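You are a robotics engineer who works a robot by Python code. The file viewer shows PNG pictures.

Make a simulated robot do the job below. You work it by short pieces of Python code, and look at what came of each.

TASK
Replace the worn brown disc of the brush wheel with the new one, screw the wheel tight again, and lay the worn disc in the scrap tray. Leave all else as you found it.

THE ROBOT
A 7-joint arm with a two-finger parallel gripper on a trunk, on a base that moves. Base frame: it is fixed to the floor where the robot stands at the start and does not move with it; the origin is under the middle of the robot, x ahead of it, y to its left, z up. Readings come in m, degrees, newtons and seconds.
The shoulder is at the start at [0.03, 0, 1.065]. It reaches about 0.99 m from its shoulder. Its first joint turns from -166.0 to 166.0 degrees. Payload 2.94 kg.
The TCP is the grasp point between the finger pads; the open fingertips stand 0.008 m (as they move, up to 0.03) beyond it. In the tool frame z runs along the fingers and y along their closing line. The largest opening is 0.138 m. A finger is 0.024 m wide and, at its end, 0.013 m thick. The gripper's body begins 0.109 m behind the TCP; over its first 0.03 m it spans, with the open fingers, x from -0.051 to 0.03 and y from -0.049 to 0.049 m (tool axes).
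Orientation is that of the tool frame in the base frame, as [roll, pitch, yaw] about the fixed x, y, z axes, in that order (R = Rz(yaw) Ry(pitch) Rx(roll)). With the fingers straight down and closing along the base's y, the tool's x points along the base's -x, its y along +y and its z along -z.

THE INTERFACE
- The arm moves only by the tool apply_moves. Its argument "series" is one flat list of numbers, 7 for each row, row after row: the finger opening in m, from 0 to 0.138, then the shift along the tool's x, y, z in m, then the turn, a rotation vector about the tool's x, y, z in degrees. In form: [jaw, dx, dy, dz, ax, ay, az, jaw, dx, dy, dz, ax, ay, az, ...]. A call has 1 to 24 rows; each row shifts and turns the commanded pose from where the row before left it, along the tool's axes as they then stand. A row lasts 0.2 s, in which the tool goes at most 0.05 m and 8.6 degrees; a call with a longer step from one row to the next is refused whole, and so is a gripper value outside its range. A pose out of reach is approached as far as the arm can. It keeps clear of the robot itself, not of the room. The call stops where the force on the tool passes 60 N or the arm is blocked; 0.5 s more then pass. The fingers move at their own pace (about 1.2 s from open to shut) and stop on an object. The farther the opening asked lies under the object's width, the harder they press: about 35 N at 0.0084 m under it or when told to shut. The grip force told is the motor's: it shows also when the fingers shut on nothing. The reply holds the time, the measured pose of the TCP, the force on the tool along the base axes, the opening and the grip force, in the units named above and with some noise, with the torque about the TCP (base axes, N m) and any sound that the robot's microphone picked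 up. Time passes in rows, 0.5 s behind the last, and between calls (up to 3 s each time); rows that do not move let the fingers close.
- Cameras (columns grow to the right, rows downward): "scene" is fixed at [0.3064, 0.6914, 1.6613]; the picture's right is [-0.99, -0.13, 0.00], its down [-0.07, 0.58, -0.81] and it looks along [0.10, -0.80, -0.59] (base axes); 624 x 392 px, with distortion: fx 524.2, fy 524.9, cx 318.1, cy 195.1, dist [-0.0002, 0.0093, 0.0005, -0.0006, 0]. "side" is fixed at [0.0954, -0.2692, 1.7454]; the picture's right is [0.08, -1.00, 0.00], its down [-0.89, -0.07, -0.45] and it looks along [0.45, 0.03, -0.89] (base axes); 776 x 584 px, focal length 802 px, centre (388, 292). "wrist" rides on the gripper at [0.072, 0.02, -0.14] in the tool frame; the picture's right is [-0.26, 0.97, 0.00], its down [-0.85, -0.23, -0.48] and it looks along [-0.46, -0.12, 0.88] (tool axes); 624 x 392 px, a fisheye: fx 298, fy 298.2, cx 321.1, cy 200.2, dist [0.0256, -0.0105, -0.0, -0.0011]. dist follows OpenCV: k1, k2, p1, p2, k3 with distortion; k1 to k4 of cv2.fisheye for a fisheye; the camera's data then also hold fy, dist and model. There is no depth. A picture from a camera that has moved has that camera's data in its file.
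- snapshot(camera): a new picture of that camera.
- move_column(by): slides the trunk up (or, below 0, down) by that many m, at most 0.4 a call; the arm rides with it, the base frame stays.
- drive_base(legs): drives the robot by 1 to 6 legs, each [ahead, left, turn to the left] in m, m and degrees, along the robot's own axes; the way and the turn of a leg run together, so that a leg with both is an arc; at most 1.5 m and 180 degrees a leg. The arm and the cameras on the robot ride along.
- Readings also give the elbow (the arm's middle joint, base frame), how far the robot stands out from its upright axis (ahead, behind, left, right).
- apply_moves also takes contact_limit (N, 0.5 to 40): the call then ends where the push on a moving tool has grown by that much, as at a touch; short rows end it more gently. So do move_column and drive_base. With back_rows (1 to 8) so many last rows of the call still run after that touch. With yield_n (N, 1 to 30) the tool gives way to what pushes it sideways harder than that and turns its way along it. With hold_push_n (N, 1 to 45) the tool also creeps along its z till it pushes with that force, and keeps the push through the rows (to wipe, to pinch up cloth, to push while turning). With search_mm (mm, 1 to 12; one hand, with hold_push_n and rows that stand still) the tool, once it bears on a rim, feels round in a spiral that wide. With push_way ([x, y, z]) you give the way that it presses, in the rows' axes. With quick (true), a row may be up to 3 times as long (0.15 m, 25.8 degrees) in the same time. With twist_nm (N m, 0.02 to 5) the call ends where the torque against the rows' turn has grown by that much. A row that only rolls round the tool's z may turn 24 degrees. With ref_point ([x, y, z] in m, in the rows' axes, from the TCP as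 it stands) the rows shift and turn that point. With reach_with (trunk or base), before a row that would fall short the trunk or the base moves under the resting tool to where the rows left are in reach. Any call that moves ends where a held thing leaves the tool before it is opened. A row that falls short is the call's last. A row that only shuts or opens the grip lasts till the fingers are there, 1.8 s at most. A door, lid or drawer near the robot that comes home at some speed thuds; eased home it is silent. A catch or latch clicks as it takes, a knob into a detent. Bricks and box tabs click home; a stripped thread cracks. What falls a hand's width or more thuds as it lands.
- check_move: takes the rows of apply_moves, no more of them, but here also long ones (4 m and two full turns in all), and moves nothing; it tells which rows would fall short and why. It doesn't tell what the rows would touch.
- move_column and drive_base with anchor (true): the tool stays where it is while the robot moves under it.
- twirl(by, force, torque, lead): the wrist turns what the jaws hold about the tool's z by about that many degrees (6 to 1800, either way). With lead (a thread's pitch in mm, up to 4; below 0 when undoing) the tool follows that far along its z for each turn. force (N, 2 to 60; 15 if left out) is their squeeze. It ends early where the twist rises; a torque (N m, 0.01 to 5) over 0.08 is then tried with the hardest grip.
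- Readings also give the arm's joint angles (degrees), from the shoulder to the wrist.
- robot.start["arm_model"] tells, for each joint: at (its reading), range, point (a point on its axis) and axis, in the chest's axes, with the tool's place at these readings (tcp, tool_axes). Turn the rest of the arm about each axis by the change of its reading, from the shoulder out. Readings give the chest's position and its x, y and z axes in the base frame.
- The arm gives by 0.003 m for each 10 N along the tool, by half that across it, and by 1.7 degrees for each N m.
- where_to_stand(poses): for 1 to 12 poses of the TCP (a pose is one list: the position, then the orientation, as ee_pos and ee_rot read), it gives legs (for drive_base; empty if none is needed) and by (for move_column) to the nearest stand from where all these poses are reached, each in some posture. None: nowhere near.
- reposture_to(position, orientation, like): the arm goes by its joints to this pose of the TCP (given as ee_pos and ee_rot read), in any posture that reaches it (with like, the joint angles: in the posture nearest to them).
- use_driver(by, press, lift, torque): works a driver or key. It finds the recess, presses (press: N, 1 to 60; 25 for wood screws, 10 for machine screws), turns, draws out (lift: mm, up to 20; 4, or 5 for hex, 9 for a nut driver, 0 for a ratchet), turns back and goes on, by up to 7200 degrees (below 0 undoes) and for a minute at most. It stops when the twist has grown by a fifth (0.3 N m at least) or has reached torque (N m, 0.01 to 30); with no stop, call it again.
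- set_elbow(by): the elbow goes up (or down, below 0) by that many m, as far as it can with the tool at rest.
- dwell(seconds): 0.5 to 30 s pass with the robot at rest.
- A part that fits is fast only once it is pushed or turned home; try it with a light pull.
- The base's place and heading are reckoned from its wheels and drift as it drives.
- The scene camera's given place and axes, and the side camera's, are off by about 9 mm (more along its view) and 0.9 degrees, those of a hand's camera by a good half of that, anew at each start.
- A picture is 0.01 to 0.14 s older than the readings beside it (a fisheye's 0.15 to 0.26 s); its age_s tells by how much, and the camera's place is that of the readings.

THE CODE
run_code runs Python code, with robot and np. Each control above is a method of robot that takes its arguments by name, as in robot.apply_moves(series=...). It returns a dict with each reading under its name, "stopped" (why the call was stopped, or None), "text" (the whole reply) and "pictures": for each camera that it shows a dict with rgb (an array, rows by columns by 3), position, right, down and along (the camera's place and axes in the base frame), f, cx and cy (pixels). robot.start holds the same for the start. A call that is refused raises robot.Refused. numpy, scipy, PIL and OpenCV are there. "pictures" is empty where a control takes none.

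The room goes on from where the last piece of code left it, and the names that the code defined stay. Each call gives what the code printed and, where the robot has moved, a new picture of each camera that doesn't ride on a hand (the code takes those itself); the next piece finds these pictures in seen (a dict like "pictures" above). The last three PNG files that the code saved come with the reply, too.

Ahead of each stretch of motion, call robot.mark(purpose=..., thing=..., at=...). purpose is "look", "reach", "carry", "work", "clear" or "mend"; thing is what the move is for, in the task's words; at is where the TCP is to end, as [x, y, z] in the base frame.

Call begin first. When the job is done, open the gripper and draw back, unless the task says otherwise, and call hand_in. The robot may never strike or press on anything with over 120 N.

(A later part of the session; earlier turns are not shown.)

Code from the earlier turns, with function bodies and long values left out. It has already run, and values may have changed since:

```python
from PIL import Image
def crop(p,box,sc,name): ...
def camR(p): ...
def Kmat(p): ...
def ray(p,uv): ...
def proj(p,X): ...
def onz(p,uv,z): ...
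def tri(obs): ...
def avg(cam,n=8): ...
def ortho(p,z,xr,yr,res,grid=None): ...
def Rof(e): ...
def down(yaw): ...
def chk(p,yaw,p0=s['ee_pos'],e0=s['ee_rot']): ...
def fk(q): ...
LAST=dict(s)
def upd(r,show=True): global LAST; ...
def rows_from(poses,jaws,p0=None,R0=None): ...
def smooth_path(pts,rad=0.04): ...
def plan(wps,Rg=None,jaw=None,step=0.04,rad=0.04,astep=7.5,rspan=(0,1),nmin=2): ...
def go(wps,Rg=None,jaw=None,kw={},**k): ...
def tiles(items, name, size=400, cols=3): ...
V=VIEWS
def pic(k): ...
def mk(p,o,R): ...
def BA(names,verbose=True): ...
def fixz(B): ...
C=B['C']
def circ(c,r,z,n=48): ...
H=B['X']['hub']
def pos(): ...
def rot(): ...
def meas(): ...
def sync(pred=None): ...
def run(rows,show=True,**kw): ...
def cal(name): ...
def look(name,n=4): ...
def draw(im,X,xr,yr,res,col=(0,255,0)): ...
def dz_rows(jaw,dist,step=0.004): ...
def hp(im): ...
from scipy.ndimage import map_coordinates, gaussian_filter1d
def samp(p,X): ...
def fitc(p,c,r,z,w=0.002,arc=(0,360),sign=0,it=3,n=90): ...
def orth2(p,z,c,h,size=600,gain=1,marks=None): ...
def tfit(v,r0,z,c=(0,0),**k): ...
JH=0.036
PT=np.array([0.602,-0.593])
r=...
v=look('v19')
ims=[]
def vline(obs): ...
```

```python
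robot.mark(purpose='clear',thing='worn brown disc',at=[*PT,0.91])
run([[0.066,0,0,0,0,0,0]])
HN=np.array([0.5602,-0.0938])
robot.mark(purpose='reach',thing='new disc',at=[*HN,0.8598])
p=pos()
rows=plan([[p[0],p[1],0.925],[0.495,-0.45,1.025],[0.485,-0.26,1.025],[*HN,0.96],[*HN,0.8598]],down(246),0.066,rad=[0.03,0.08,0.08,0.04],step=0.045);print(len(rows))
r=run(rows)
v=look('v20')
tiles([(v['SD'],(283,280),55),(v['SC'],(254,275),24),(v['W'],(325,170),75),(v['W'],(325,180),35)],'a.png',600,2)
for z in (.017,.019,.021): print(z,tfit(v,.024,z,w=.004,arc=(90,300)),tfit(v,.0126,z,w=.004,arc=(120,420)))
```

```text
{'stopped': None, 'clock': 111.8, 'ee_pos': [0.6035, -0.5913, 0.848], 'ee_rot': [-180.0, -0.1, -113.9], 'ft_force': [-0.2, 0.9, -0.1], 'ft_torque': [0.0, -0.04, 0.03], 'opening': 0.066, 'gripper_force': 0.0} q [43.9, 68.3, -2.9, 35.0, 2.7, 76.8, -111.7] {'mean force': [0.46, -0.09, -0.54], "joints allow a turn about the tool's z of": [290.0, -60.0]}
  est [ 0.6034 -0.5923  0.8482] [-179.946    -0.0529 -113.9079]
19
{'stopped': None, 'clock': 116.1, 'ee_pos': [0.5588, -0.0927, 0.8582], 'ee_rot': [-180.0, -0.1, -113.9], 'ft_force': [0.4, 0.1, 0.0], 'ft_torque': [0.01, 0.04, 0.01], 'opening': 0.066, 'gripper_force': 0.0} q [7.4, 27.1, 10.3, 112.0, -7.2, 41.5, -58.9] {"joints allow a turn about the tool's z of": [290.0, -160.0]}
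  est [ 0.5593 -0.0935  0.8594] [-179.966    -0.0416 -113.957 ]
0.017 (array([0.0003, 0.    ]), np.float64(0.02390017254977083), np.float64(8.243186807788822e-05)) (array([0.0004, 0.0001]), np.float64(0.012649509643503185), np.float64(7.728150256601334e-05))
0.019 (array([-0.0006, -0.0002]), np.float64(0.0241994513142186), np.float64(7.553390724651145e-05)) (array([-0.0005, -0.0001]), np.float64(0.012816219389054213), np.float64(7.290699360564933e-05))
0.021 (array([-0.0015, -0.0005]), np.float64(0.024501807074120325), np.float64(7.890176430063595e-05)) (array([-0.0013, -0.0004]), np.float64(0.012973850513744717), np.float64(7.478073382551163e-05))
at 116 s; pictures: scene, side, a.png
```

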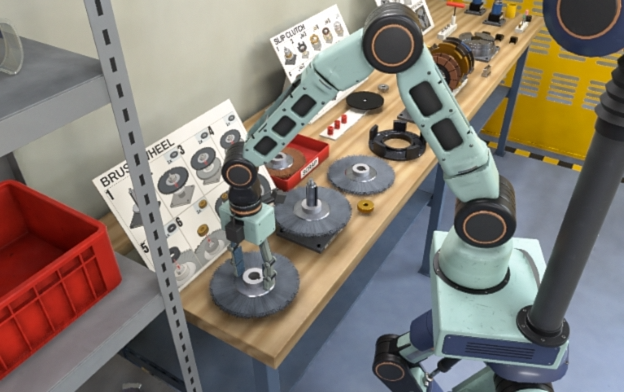

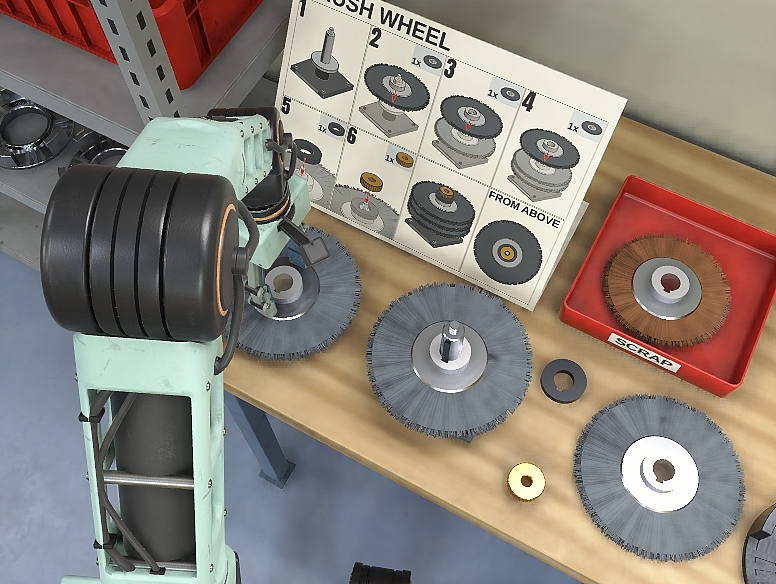

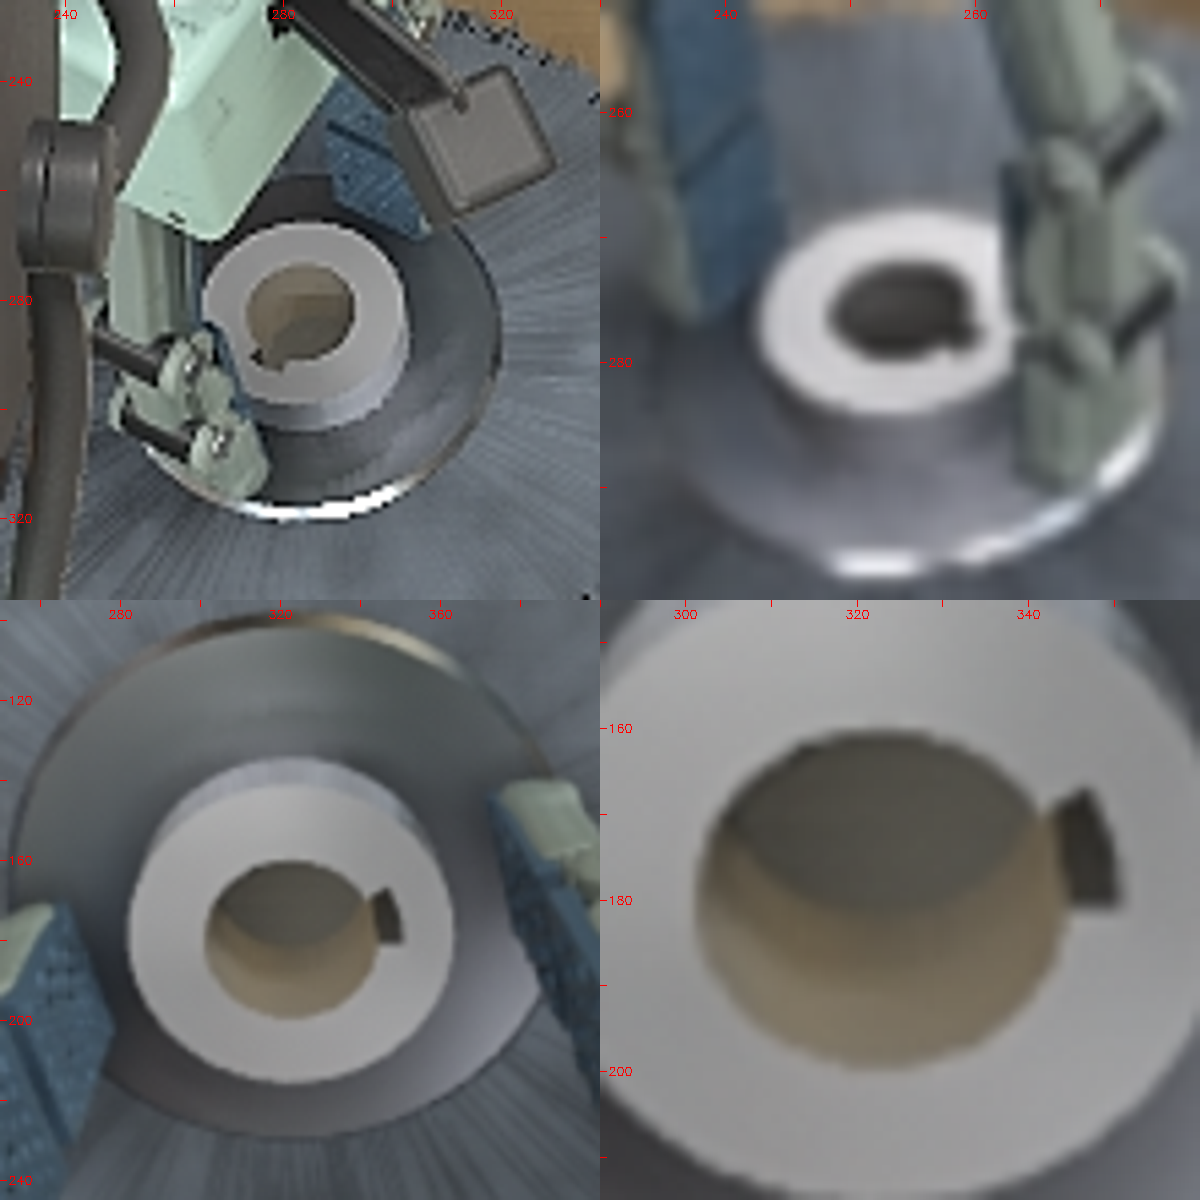

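```python
r=run([[JH,0,0,0,0,0,0]])
v=look('v21')
def keyang(v,z,rk=.0143,rb=.0126):
    c,r,e=tfit(v,rb,z,w=.003,arc=(120,420)); a=np.arange(50,130,.25)
    X=np.stack([c[0]+rk*np.cos(np.radians(a)),c[1]+rk*np.sin(np.radians(a)),np.full(len(a),z)],-1)
    g=gaussian_filter1d(samp(v['WT'],X).mean(1),4,order=1);h=len(a)//2
    a1=a[np.abs(g[:h]).argmax()];a2=a[h+np.abs(g[h:]).argmax()]
    return c,r,a1,a2,(a1+a2)/2
for k,z in (('v14',.018),('v15',.018),('v18',.019),('v19',.019),('v20',.0177),('v21',.0177)): print(k,keyang(V[k],z),tfit(V[k],.024,z,w=.003,arc=(110,250)),V[k]['R'].as_euler('xyz',degrees=True))
# shaft, key and stud in the tool frame when the worn disc was gripped
w=V['v17']
for z in (-.026,-.028,-.030): print('stud',z,tfit(w,.0047,z,c=(-.002,0),w=.0015))
for z in (-.011,-.013,-.015): print('shoulder',z,tfit(w,.0105,z,c=(-.002,0),w=.0015,arc=(-70,80)))
mk1=[[-.002,t] for t in np.arange(0,.024,.001)]
Image.fromarray(np.hstack([orth2(w['WT'],-.009,(-.002,0),.025,gain=1.6,marks=mk1),orth2(v['WT'],.0177,(0,0),.025,marks=np.array(mk1)+[.002,0])])).save('a.png')
tiles([(v['SD'],(452,340),30),(v['SC'],(311,195),24)],'b.png',600,2)
```

```text
{'stopped': None, 'clock': 116.8, 'ee_pos': [0.5585, -0.0928, 0.8584], 'ee_rot': [-180.0, -0.1, -113.9], 'ft_force': [-0.6, 0.1, 0.2], 'ft_torque': [0.02, -0.02, 0.02], 'opening': 0.0478, 'gripper_force': 35.3} q [7.4, 27.1, 10.3, 112.0, -7.2, 41.6, -58.9] {'mean force': [-0.23, -0.02, 0.21], "joints allow a turn about the tool's z of": [290.0, -160.0]}
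  est [ 0.5588 -0.0934  0.8593] [-179.9533   -0.0624 -113.9366]
v14 (array([0.0006, 0.    ]), np.float64(0.012617123143783458), np.float64(72.75), np.float64(106.0), np.float64(89.375)) (array([ 0.0005, -0.    ]), np.float64(0.023988059366800298), np.float64(0.00010133231134355249)) [ 179.8    0.  -114. ]
v15 (array([0.0006, 0.    ]), np.float64(0.012585064218374697), np.float64(73.25), np.float64(106.0), np.float64(89.625)) (array([ 0.0005, -0.    ]), np.float64(0.023961674231800567), np.float64(0.00010601002739058472)) [ 179.9   -0.1 -114.4]
v18 (array([-0.0019, -0.    ]), np.float64(0.01260471157353596), np.float64(73.0), np.float64(105.5), np.float64(89.25)) (array([-0.0019, -0.    ]), np.float64(0.02412064211658296), np.float64(7.806239500492314e-05)) [ 179.9    0.2 -114. ]
v19 (array([-0.0019, -0.0001]), np.float64(0.012511896058530167), np.float64(73.25), np.float64(105.25), np.float64(89.25)) (array([-0.0019, -0.    ]), np.float64(0.02405837894266648), np.float64(5.515409360554516e-05)) [-180.    -0.1 -113.9]
v20 (array([0.0001, 0.    ]), np.float64(0.01270905181622113), np.float64(72.5), np.float64(106.25), np.float64(89.375)) (array([ 0., -0.]), np.float64(0.024057329017309257), np.float64(0.00010342304000736033)) [-180.    -0.1 -113.9]
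v21 (array([ 0.0003, -0.0001]), np.float64(0.012655644972131879), np.float64(73.0), np.float64(105.5), np.float64(89.25)) (array([ 0.0004, -0.    ]), np.float64(0.024113880046198136), np.float64(8.184752497532831e-05)) [-180.    -0.1 -113.9]
stud -0.026 (array([-0.0025, -0.0006]), np.float64(0.005337884544088672), np.float64(0.00011736586722731245))
stud -0.028 (array([-0.0012, -0.0002]), np.float64(0.005243003654854626), np.float64(0.00011678523570549581))
stud -0.03 (array([0.0001, 0.0001]), np.float64(0.005141215749979438), np.float64(0.00011024096689279386))
shoulder -0.011 (array([-0.0035, -0.0007]), np.float64(0.011103610894867576), np.float64(8.990545679658443e-05))
shoulder -0.013 (array([-0.0023, -0.0005]), np.float64(0.010931144831767683), np.float64(8.577197300356845e-05))
shoulder -0.015 (array([-0.0012, -0.0001]), np.float64(0.010775916703274427), np.float64(9.30858478458748e-05))
at 117 s; pictures: scene, side, a.png, b.png
```

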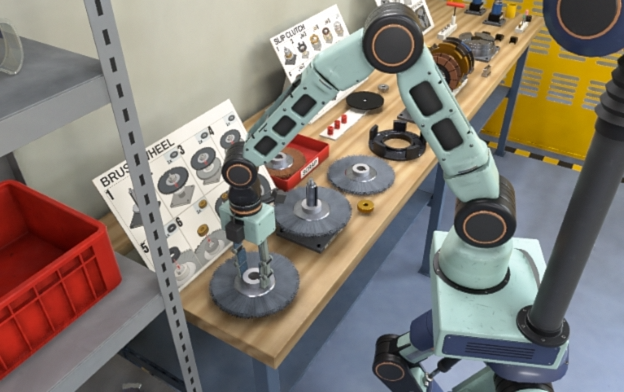

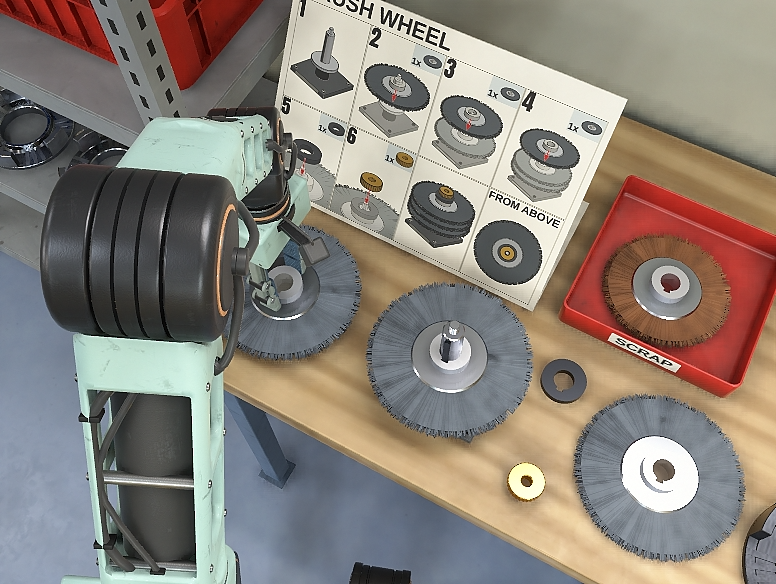

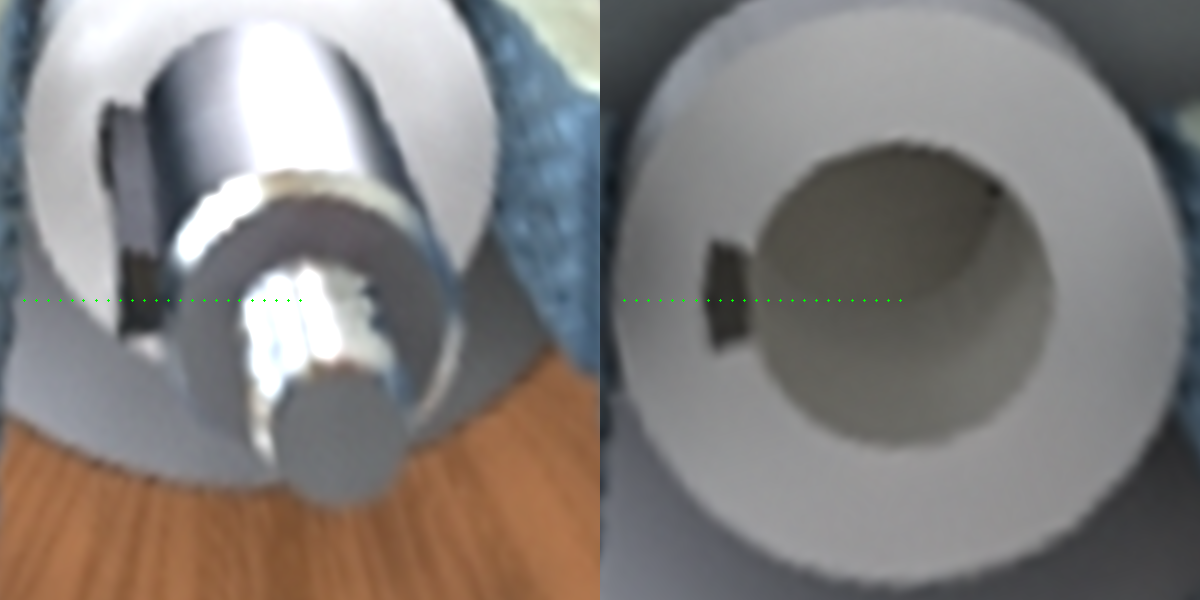

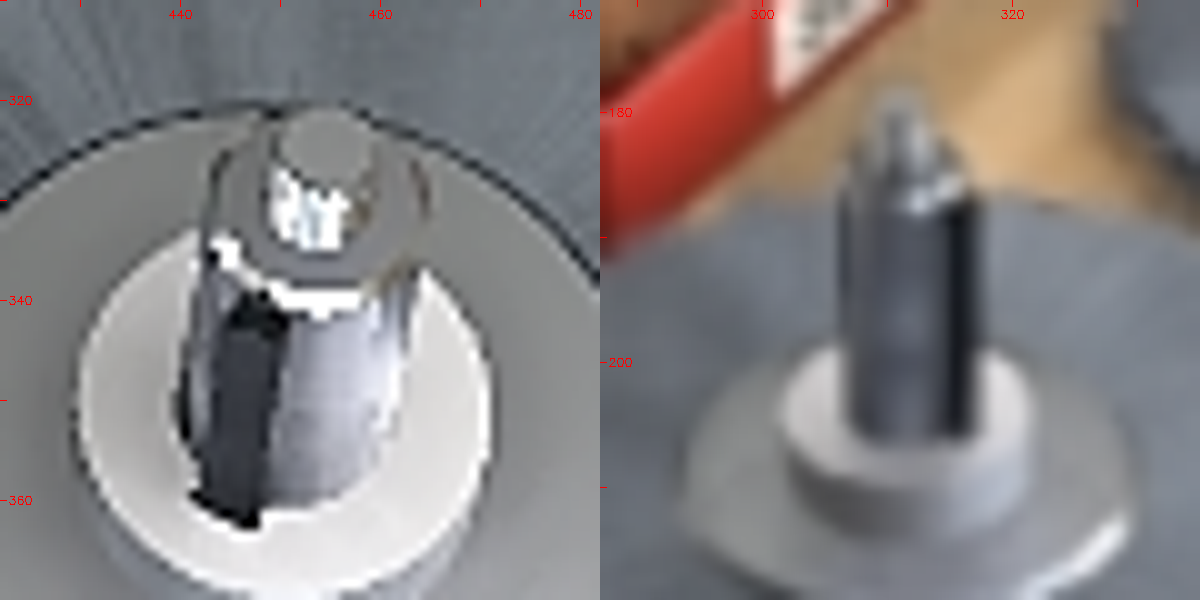

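```python
AX=np.array([0.4635,-0.3095])
robot.mark(purpose='carry',thing='new disc',at=[*AX,0.927])
p=pos()
r=go([[p[0],p[1],1.03],[*AX,1.035],[*AX,0.992]],down(246),JH,rad=[0.08,0.02],step=0.03)
v=look('v22');print(keyang(v,.0177))
zs=v['mpos'][2]-0.9552
Mt=np.vstack([circ((0.0003,0),.0053,zs,24),circ((0.0003,0),.0109,zs+.0135,36)])
tiles([(v['SD'],(453,320),60),(v['SC'],(311,185),50),(v['W'],(322,175),28),(v['W'],(322,175),28,proj(v['WT'],Mt))],'a.png',600,2)
```

```text
{'stopped': None, 'clock': 120.4, 'ee_pos': [0.4637, -0.3096, 0.9918], 'ee_rot': [-180.0, -0.1, -113.9], 'ft_force': [-0.3, 0.1, -3.5], 'ft_torque': [-0.03, -0.03, -0.01], 'opening': 0.0478, 'gripper_force': 34.4} q [29.7, 9.5, -0.8, 111.6, 0.0, 58.8, -96.6] {"joints allow a turn about the tool's z of": [270.0, -80.0]}
  est [ 0.4638 -0.3099  0.9918] [-179.9678   -0.0429 -113.9507]
(array([ 0.0003, -0.    ]), np.float64(0.012610136391000821), np.float64(72.75), np.float64(105.0), np.float64(88.875))
at 120 s; pictures: scene, side, a.png
```

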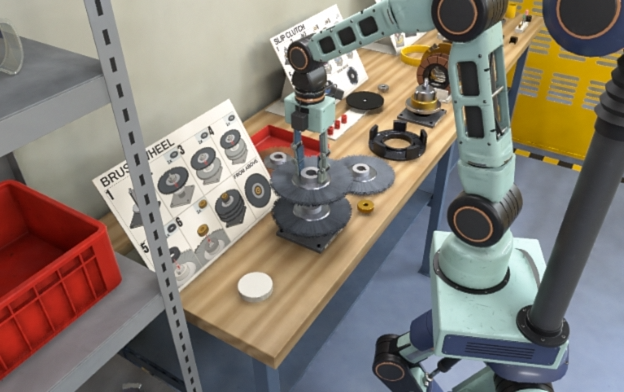

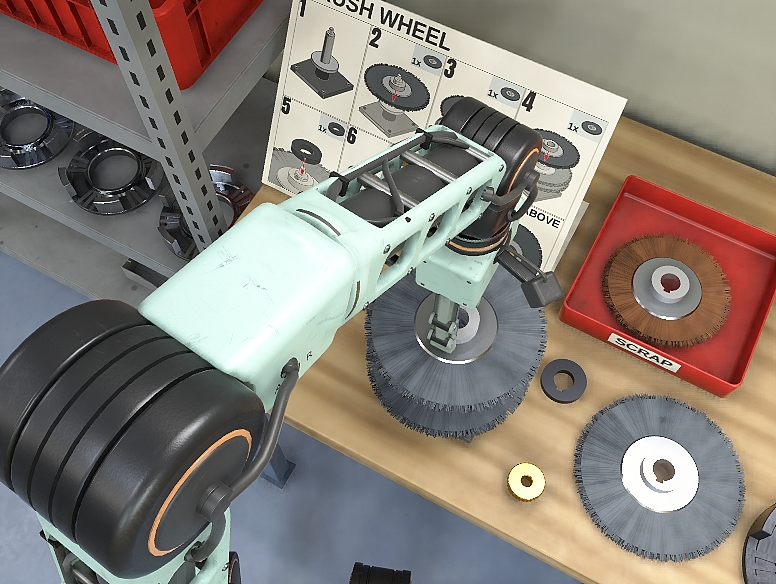

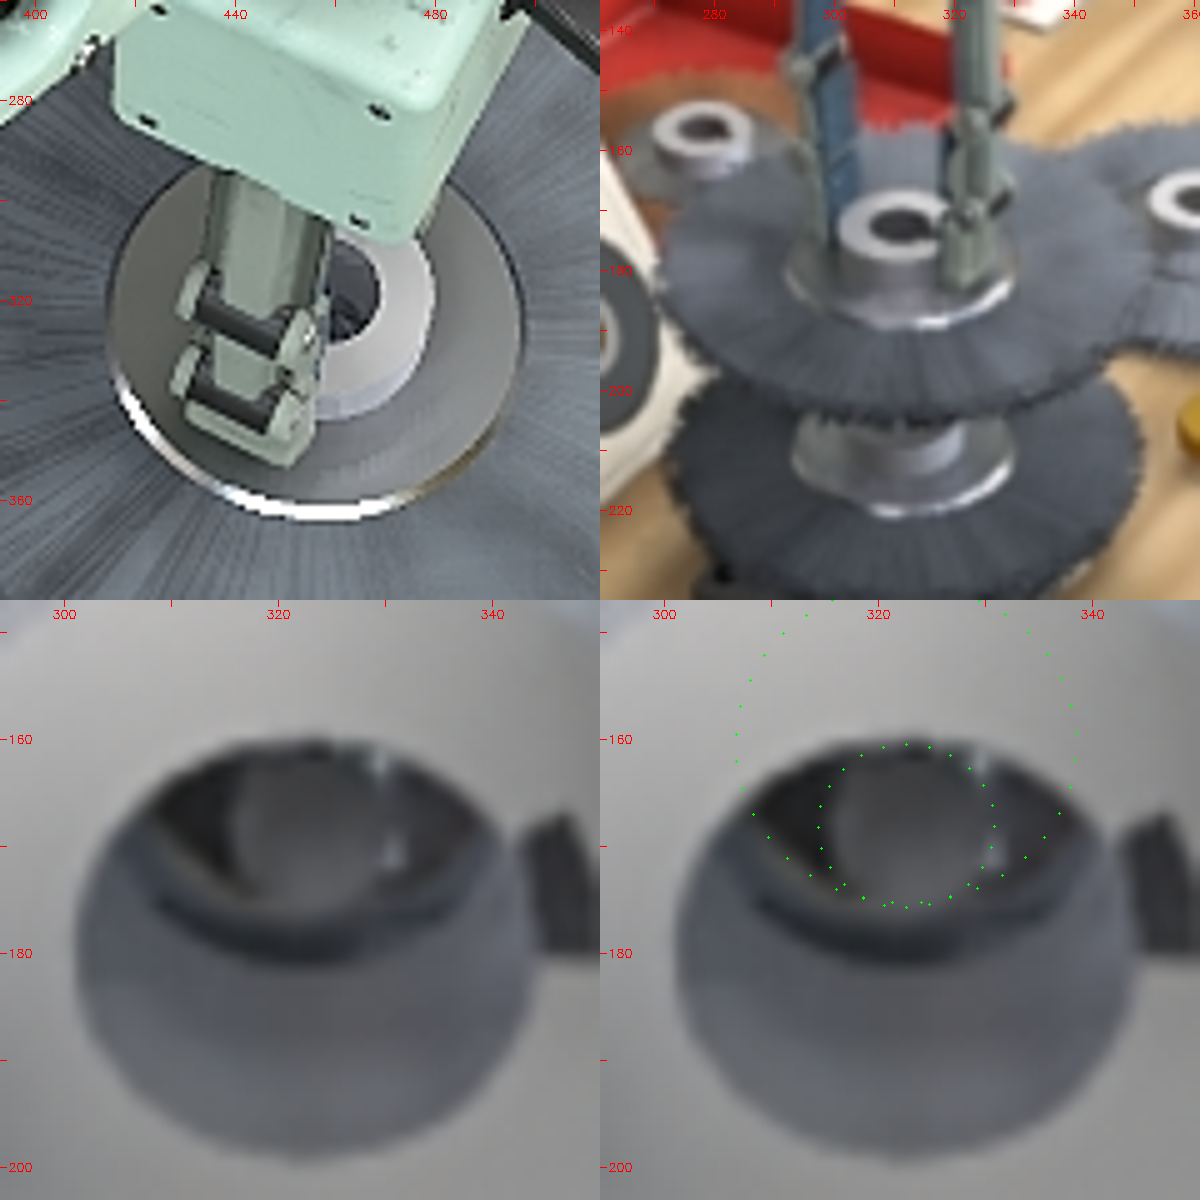

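```python
r=run(dz_rows(JH,0.016,0.003)+dz_rows(JH,0.042,0.005)+dz_rows(JH,0.014,0.002),contact_limit=10)
v=look('v23');print(tfit(v,.024,.0177,arc=(110,150)))
tiles([(v['SD'],(453,328),55),(v['SC'],(311,200),50),(v['W'],(325,170),75),(V['v17']['W'],(325,170),75)],'a.png',600,2)
```

```text
{'stopped': "stopped in row 22: the force on the tool changed by as much as was asked; the commanded pose now lies on the row's line, as far along as the tool got", 'clock': 125.3, 'ee_pos': [0.4625, -0.3089, 0.9261], 'ee_rot': [-180.0, -0.1, -113.9], 'ft_force': [-0.3, 1.2, -3.2], 'ft_torque': [0.01, 0.0, 0.04], 'opening': 0.0478, 'gripper_force': 34.7} q [29.6, 14.8, -0.7, 116.6, 0.1, 48.6, -96.5] {"joints allow a turn about the tool's z of": [320.0, -80.0], 'stopped in row 22': "the force on the tool changed by as much as was asked; the commanded pose now lies on the row's line, as far along as the tool got"}
  est [ 0.4628 -0.309   0.9272] [ 179.999    -0.1076 -113.9321]
(array([0.0004, 0.0007]), np.float64(0.02342235560070717), np.float64(0.00011970646172088616))
at 125 s; pictures: scene, side, a.png
```

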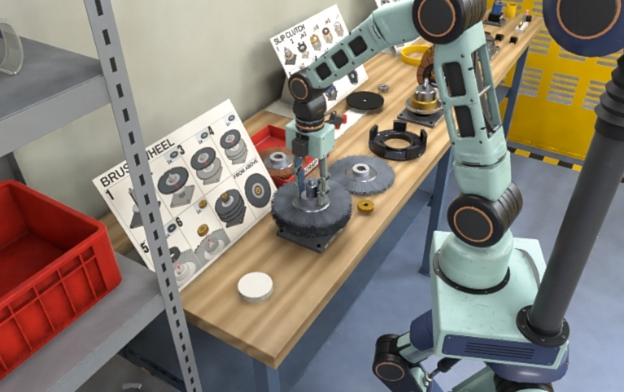

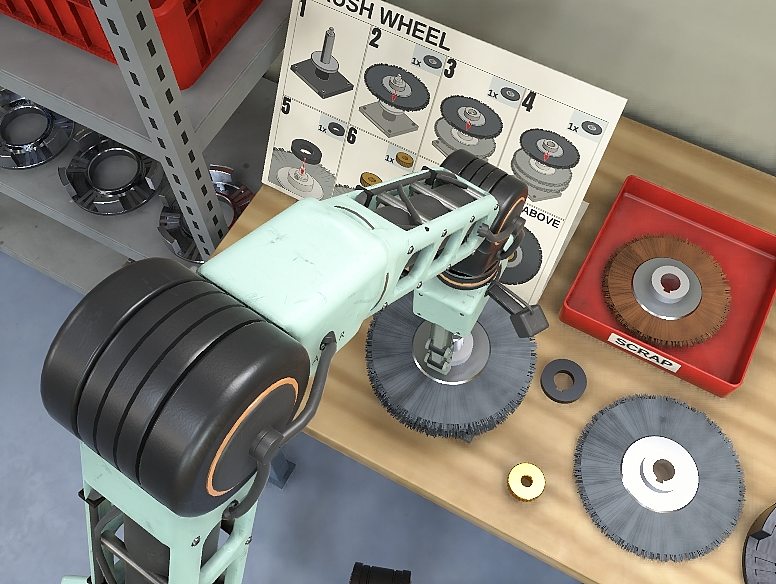

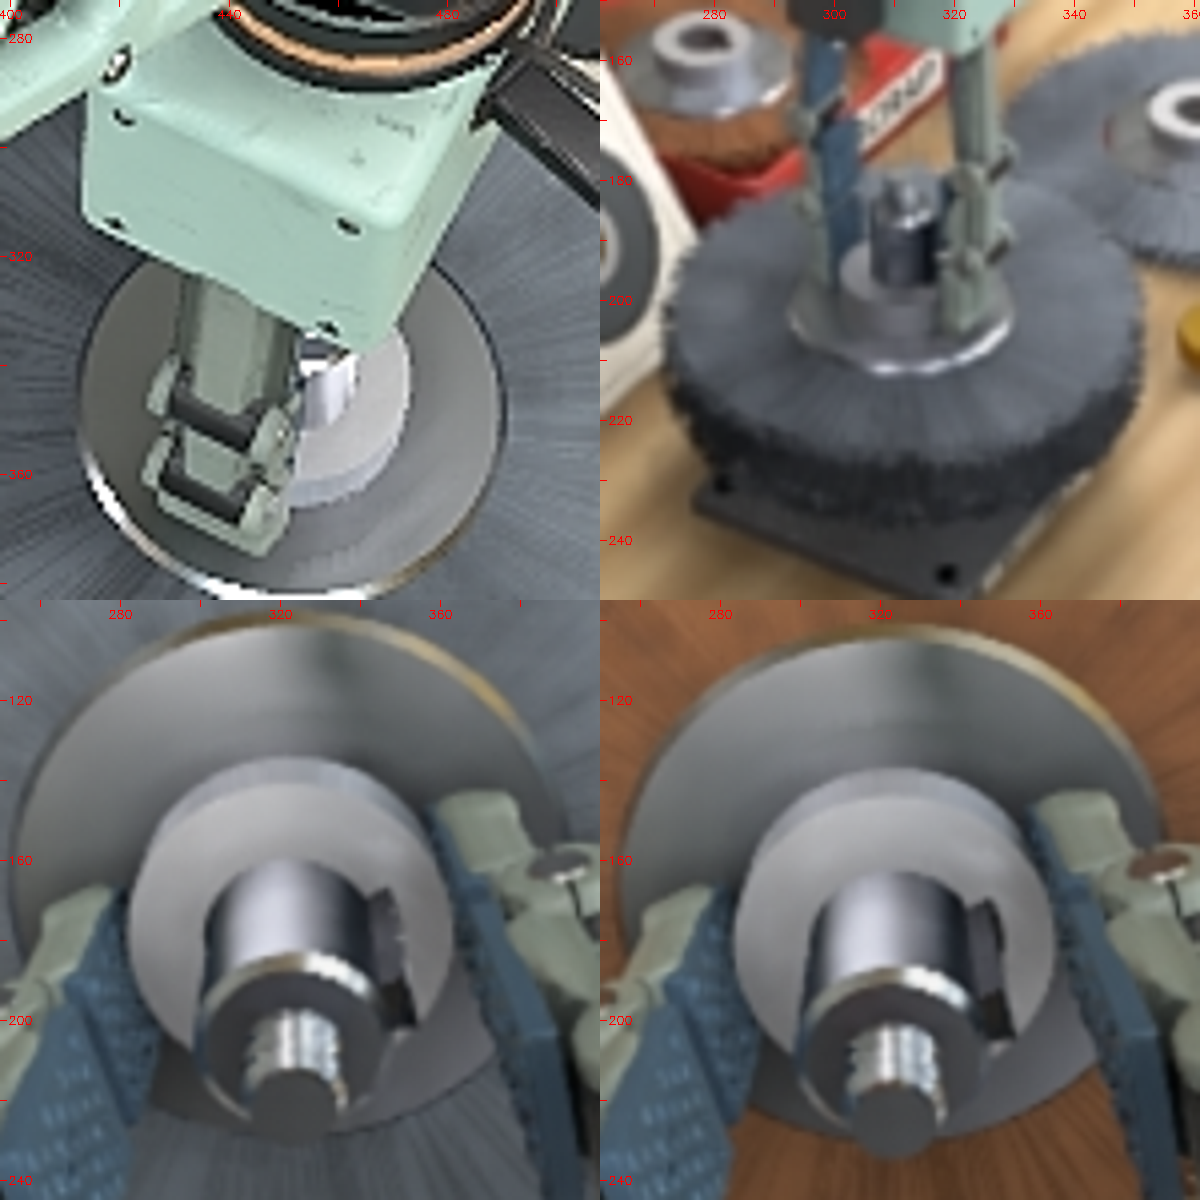

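```python
robot.mark(purpose='clear',thing='new disc',at=[*AX,0.99])
run([[0.066,0,0,0,0,0,0]])
T=np.array([0.3597,-0.565,0.8432])
robot.mark(purpose='reach',thing='top grey disc of the brush wheel',at=list(T))
p=pos()
r=go([[p[0],p[1],1.01],[T[0],T[1],0.95],T],down(246),0.066,rad=[0.03,0.06])
v=look('v24')
tiles([(v['SD'],(660,470),55),(v['SC'],(361,165),24),(v['W'],(325,170),75),(v['W'],(325,180),35)],'a.png',600,2)
for z in (.017,.019,.021): print(z,tfit(v,.024,z,w=.004,arc=(90,300)),keyang(v,z))
```

```text
{'stopped': None, 'clock': 125.8, 'ee_pos': [0.4645, -0.3097, 0.9276], 'ee_rot': [-180.0, -0.1, -113.9], 'ft_force': [-0.7, -0.2, 0.3], 'ft_torque': [-0.01, -0.01, 0.04], 'opening': 0.0661, 'gripper_force': 0.0} q [29.7, 14.9, -0.8, 116.4, 0.2, 48.6, -96.6] {'mean force': [-0.67, 0.35, -1.31], "joints allow a turn about the tool's z of": [320.0, -80.0]}
  est [ 0.4633 -0.3102  0.9274] [-179.9846   -0.1227 -113.9109]
{'stopped': None, 'clock': 128.9, 'ee_pos': [0.3603, -0.564, 0.8416], 'ee_rot': [-179.9, -0.1, -113.9], 'ft_force': [-0.3, -0.4, 0.3], 'ft_torque': [0.01, -0.01, 0.01], 'opening': 0.0661, 'gripper_force': 0.1} q [55.8, 38.0, -7.8, 95.6, 6.6, 46.7, -132.6] {"joints allow a turn about the tool's z of": [340.0, -90.0]}
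  est [ 0.3599 -0.5649  0.8426] [-179.9315   -0.0488 -113.9408]
0.017 (array([0.0017, 0.0016]), np.float64(0.024116524859351604), np.float64(7.791648230905113e-05)) (array([0.0016, 0.0016]), np.float64(0.012605302848237928), np.float64(73.5), np.float64(106.75), np.float64(90.125))
0.019 (array([0.0008, 0.0014]), np.float64(0.024411908974207263), np.float64(7.689807438593897e-05)) (array([0.0008, 0.0014]), np.float64(0.012763487293848524), np.float64(73.75), np.float64(106.75), np.float64(90.25))
0.021 (array([-0.    ,  0.0012]), np.float64(0.02472304609195061), np.float64(7.3305245848556e-05)) (array([-0.0001,  0.0012]), np.float64(0.012923242358261243), np.float64(73.75), np.float64(106.75), np.float64(90.25))
at 129 s; pictures: scene, side, a.png
```

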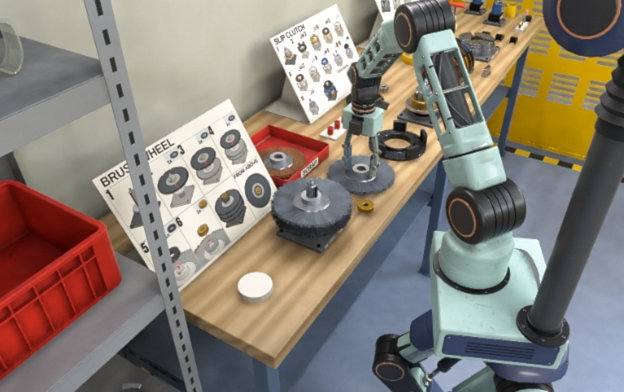

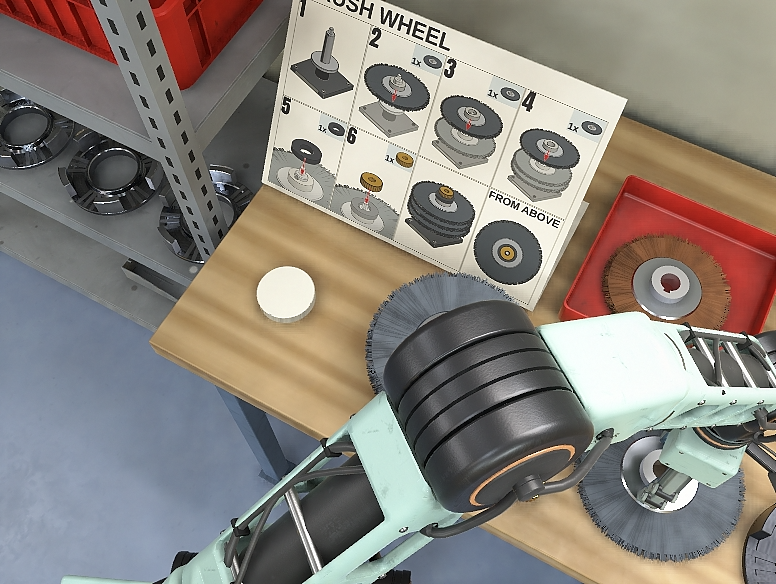

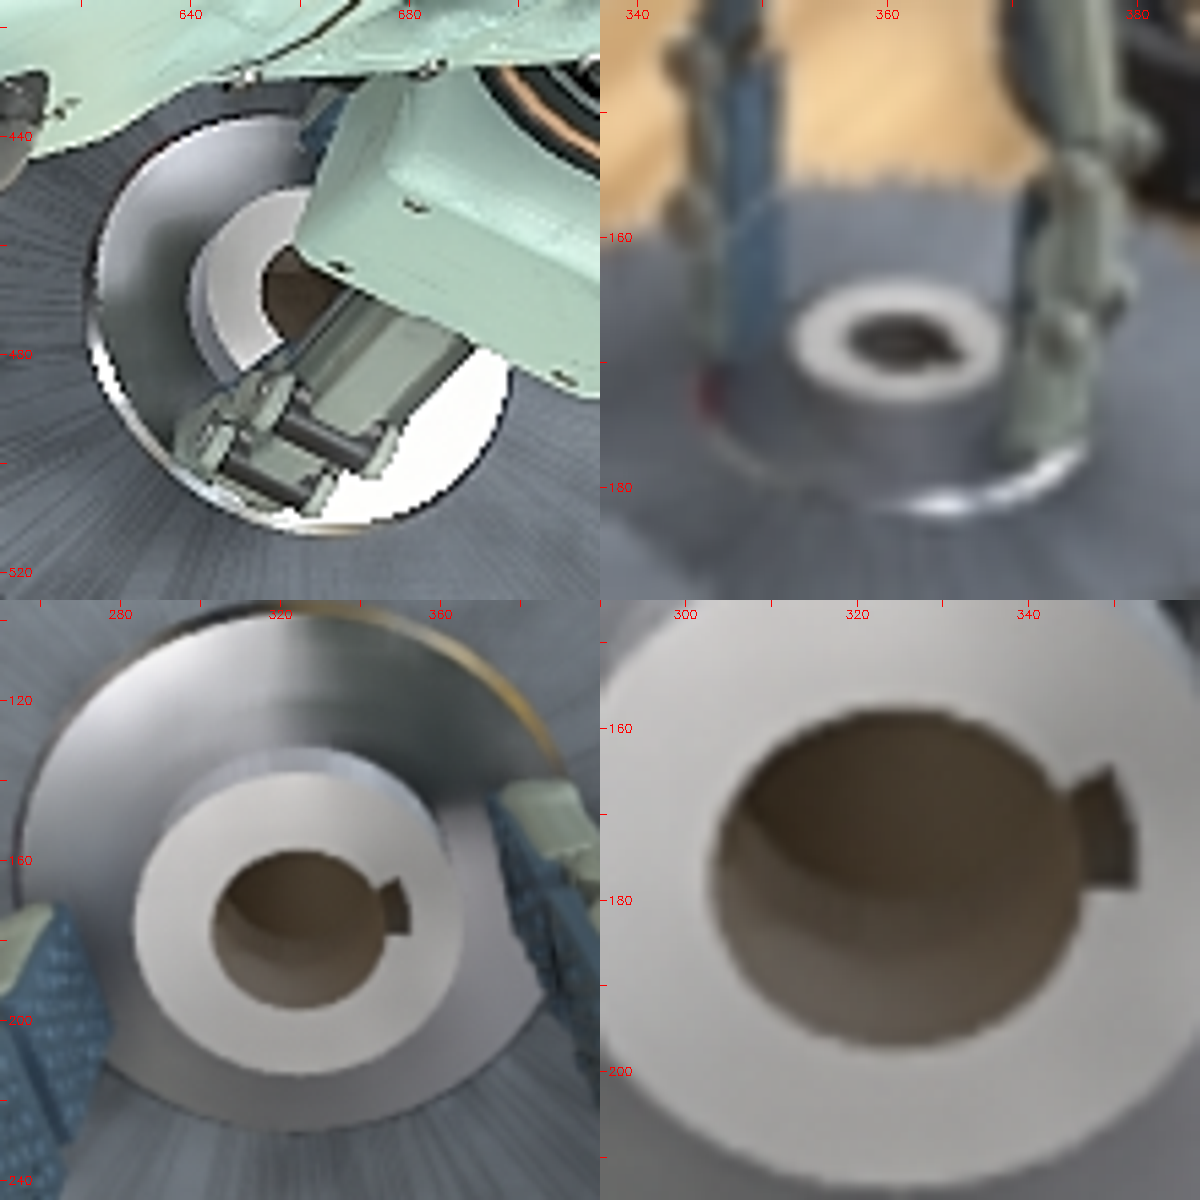

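```python
r=run([[0.058,0.0007,0.0012,0,0,0,0],[JH,0,0,0,0,0,0]])
v=look('v25');ka=keyang(v,.017);print(ka,tfit(v,.024,.017,arc=(110,250)))
if 0.044<r['opening']<0.051 and abs(ka[4]-90)<5 and np.linalg.norm(ka[0])<.004:
    yw=156.7+ka[4];tgt=np.array([0.4634,-0.3098])-down(yw).apply([*ka[0],0])[:2]
    robot.mark(purpose='carry',thing='top grey disc of the brush wheel',at=[*tgt,0.952])
    p=pos()
    r=go([[p[0],p[1],1.03],[*tgt,1.035],[*tgt,0.991]],down(yw),JH,rad=[0.09,0.02],step=0.03)
    v=look('v26');ka=keyang(v,.017);print(ka)
    zs=v['mpos'][2]-0.9552
    Mt=np.vstack([circ(ka[0],.0053,zs,24),circ(ka[0],.0109,zs+.0135,36)])
    tiles([(v['SD'],(453,320),60),(v['SC'],(311,185),50),(v['W'],(322,175),28),(v['W'],(322,175),28,proj(v['WT'],Mt))],'a.png',600,2)
```

```text
{'stopped': None, 'clock': 129.7, 'ee_pos': [0.3594, -0.5653, 0.8418], 'ee_rot': [-179.9, -0.1, -113.9], 'ft_force': [-1.6, 2.0, 0.5], 'ft_torque': [0.08, 0.01, 0.03], 'opening': 0.048, 'gripper_force': 34.6} q [55.9, 37.9, -7.8, 95.7, 6.5, 46.7, -132.7] {"joints allow a turn about the tool's z of": [340.0, -90.0]}
  est [ 0.3586 -0.5655  0.8422] [-179.8863   -0.0774 -113.9071]
(array([0.0009, 0.    ]), np.float64(0.01259736201899325), np.float64(73.75), np.float64(105.75), np.float64(89.75)) (array([ 0.0009, -0.    ]), np.float64(0.024050345438782997), np.float64(7.993762892619799e-05))
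{'stopped': None, 'clock': 133.7, 'ee_pos': [0.4638, -0.3083, 0.9895], 'ee_rot': [-179.9, -0.1, -113.9], 'ft_force': [-0.1, -0.3, -3.8], 'ft_torque': [0.02, 0.0, -0.02], 'opening': 0.048, 'gripper_force': 35.0} q [31.7, 9.5, 1.6, 111.8, -0.4, 58.6, -96.0] {"joints allow a turn about the tool's z of": [270.0, -80.0]}
  est [ 0.4638 -0.3091  0.9907] [-179.9467   -0.0481 -113.7088]
(array([ 0.0008, -0.    ]), np.float64(0.012612550970342452), np.float64(73.5), np.float64(105.75), np.float64(89.625))
at 134 s; pictures: scene, side, a.png
```

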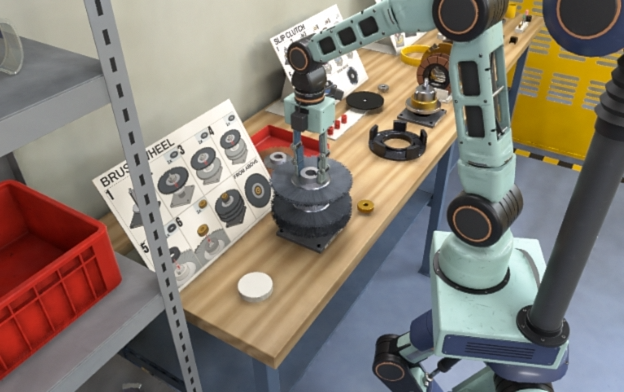

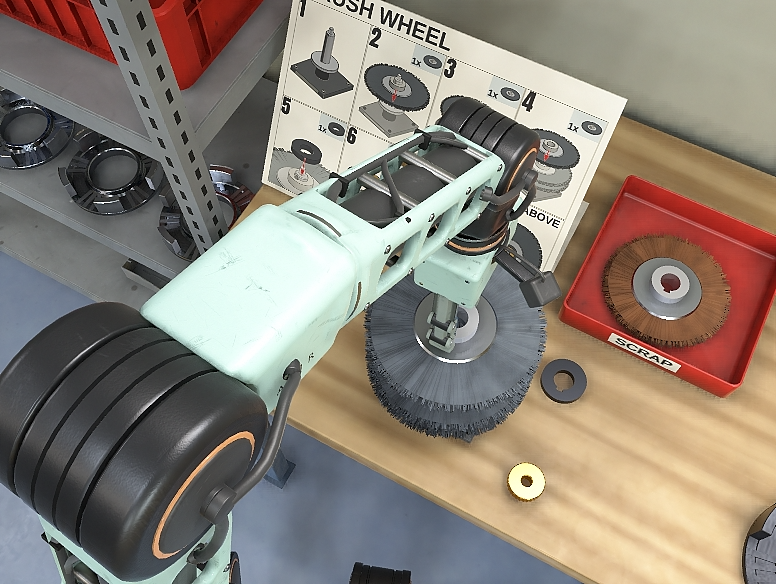

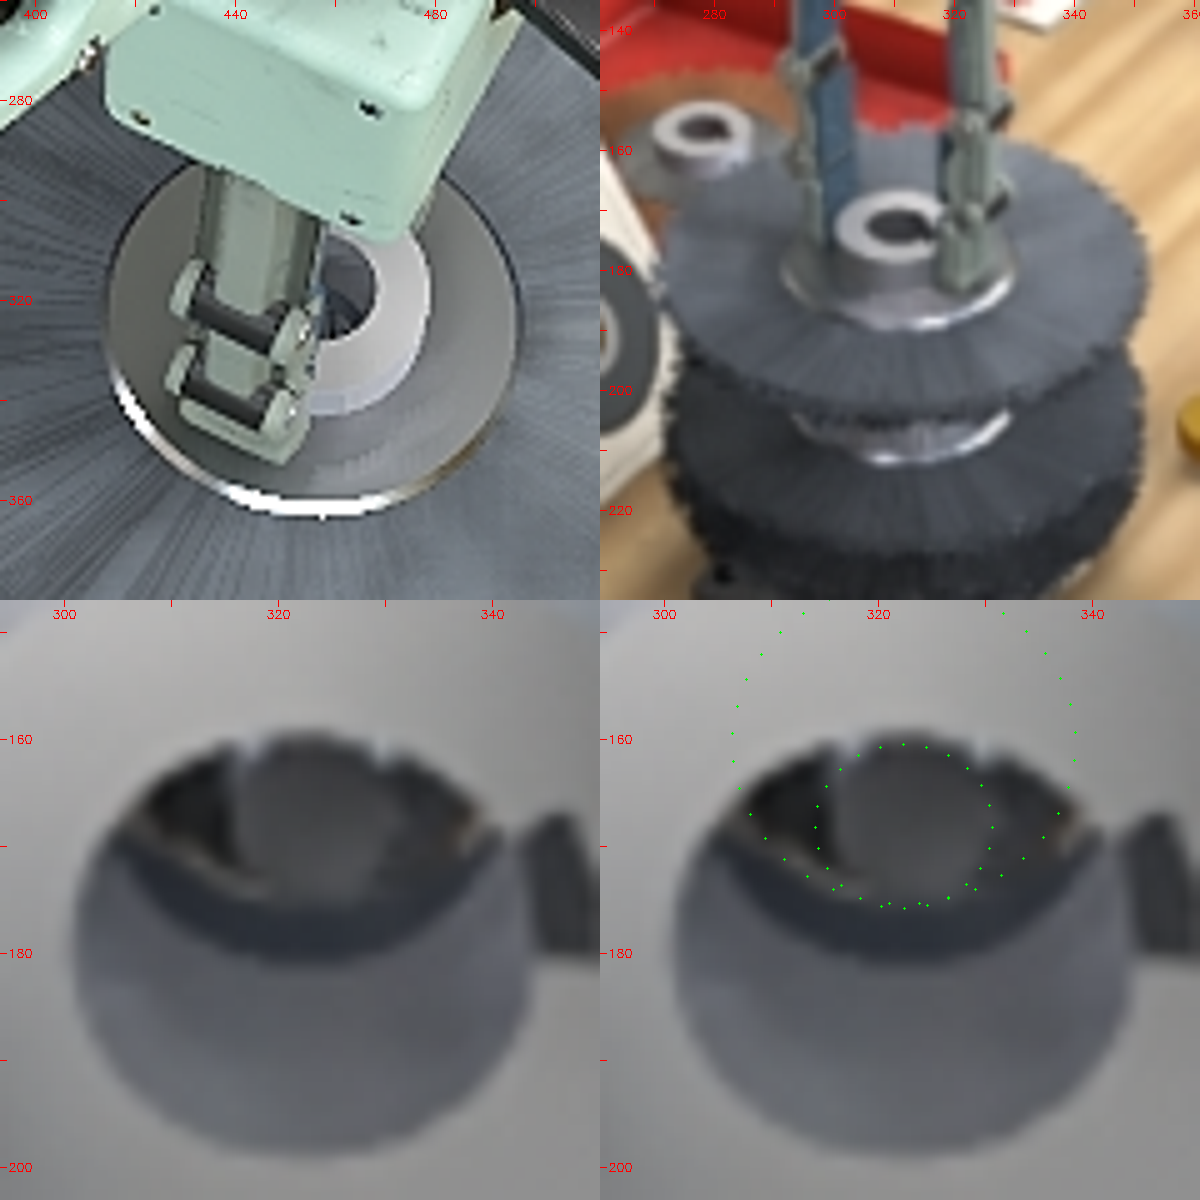

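```python
r=run(dz_rows(JH,0.015,0.003)+dz_rows(JH,0.018,0.005)+dz_rows(JH,0.014,0.002),contact_limit=10)
v=look('v27');print(tfit(v,.024,.017,arc=(110,250)))
tiles([(v['SD'],(453,328),55),(v['SC'],(311,200),50),(v['W'],(325,170),75),(V['v13']['W'],(325,170),75)],'a.png',600,2)
```

```text
{'stopped': "stopped in row 16: the force on the tool changed by as much as was asked; the commanded pose now lies on the row's line, as far along as the tool got", 'clock': 137.3, 'ee_pos': [0.4635, -0.3075, 0.9524], 'ee_rot': [-179.9, -0.1, -113.9], 'ft_force': [1.0, 0.5, -2.8], 'ft_torque': [0.03, 0.0, 0.0], 'opening': 0.048, 'gripper_force': 34.7} q [31.6, 12.4, 1.5, 115.0, -0.5, 52.5, -95.9] {"joints allow a turn about the tool's z of": [280.0, -80.0], 'stopped in row 16': "the force on the tool changed by as much as was asked; the commanded pose now lies on the row's line, as far along as the tool got"}
  est [ 0.4634 -0.3089  0.9523] [-179.8726   -0.1105 -113.8825]
(array([ 0.001, -0.   ]), np.float64(0.024140319776796645), np.float64(8.101903346527731e-05))
at 137 s; pictures: scene, side, a.png
```

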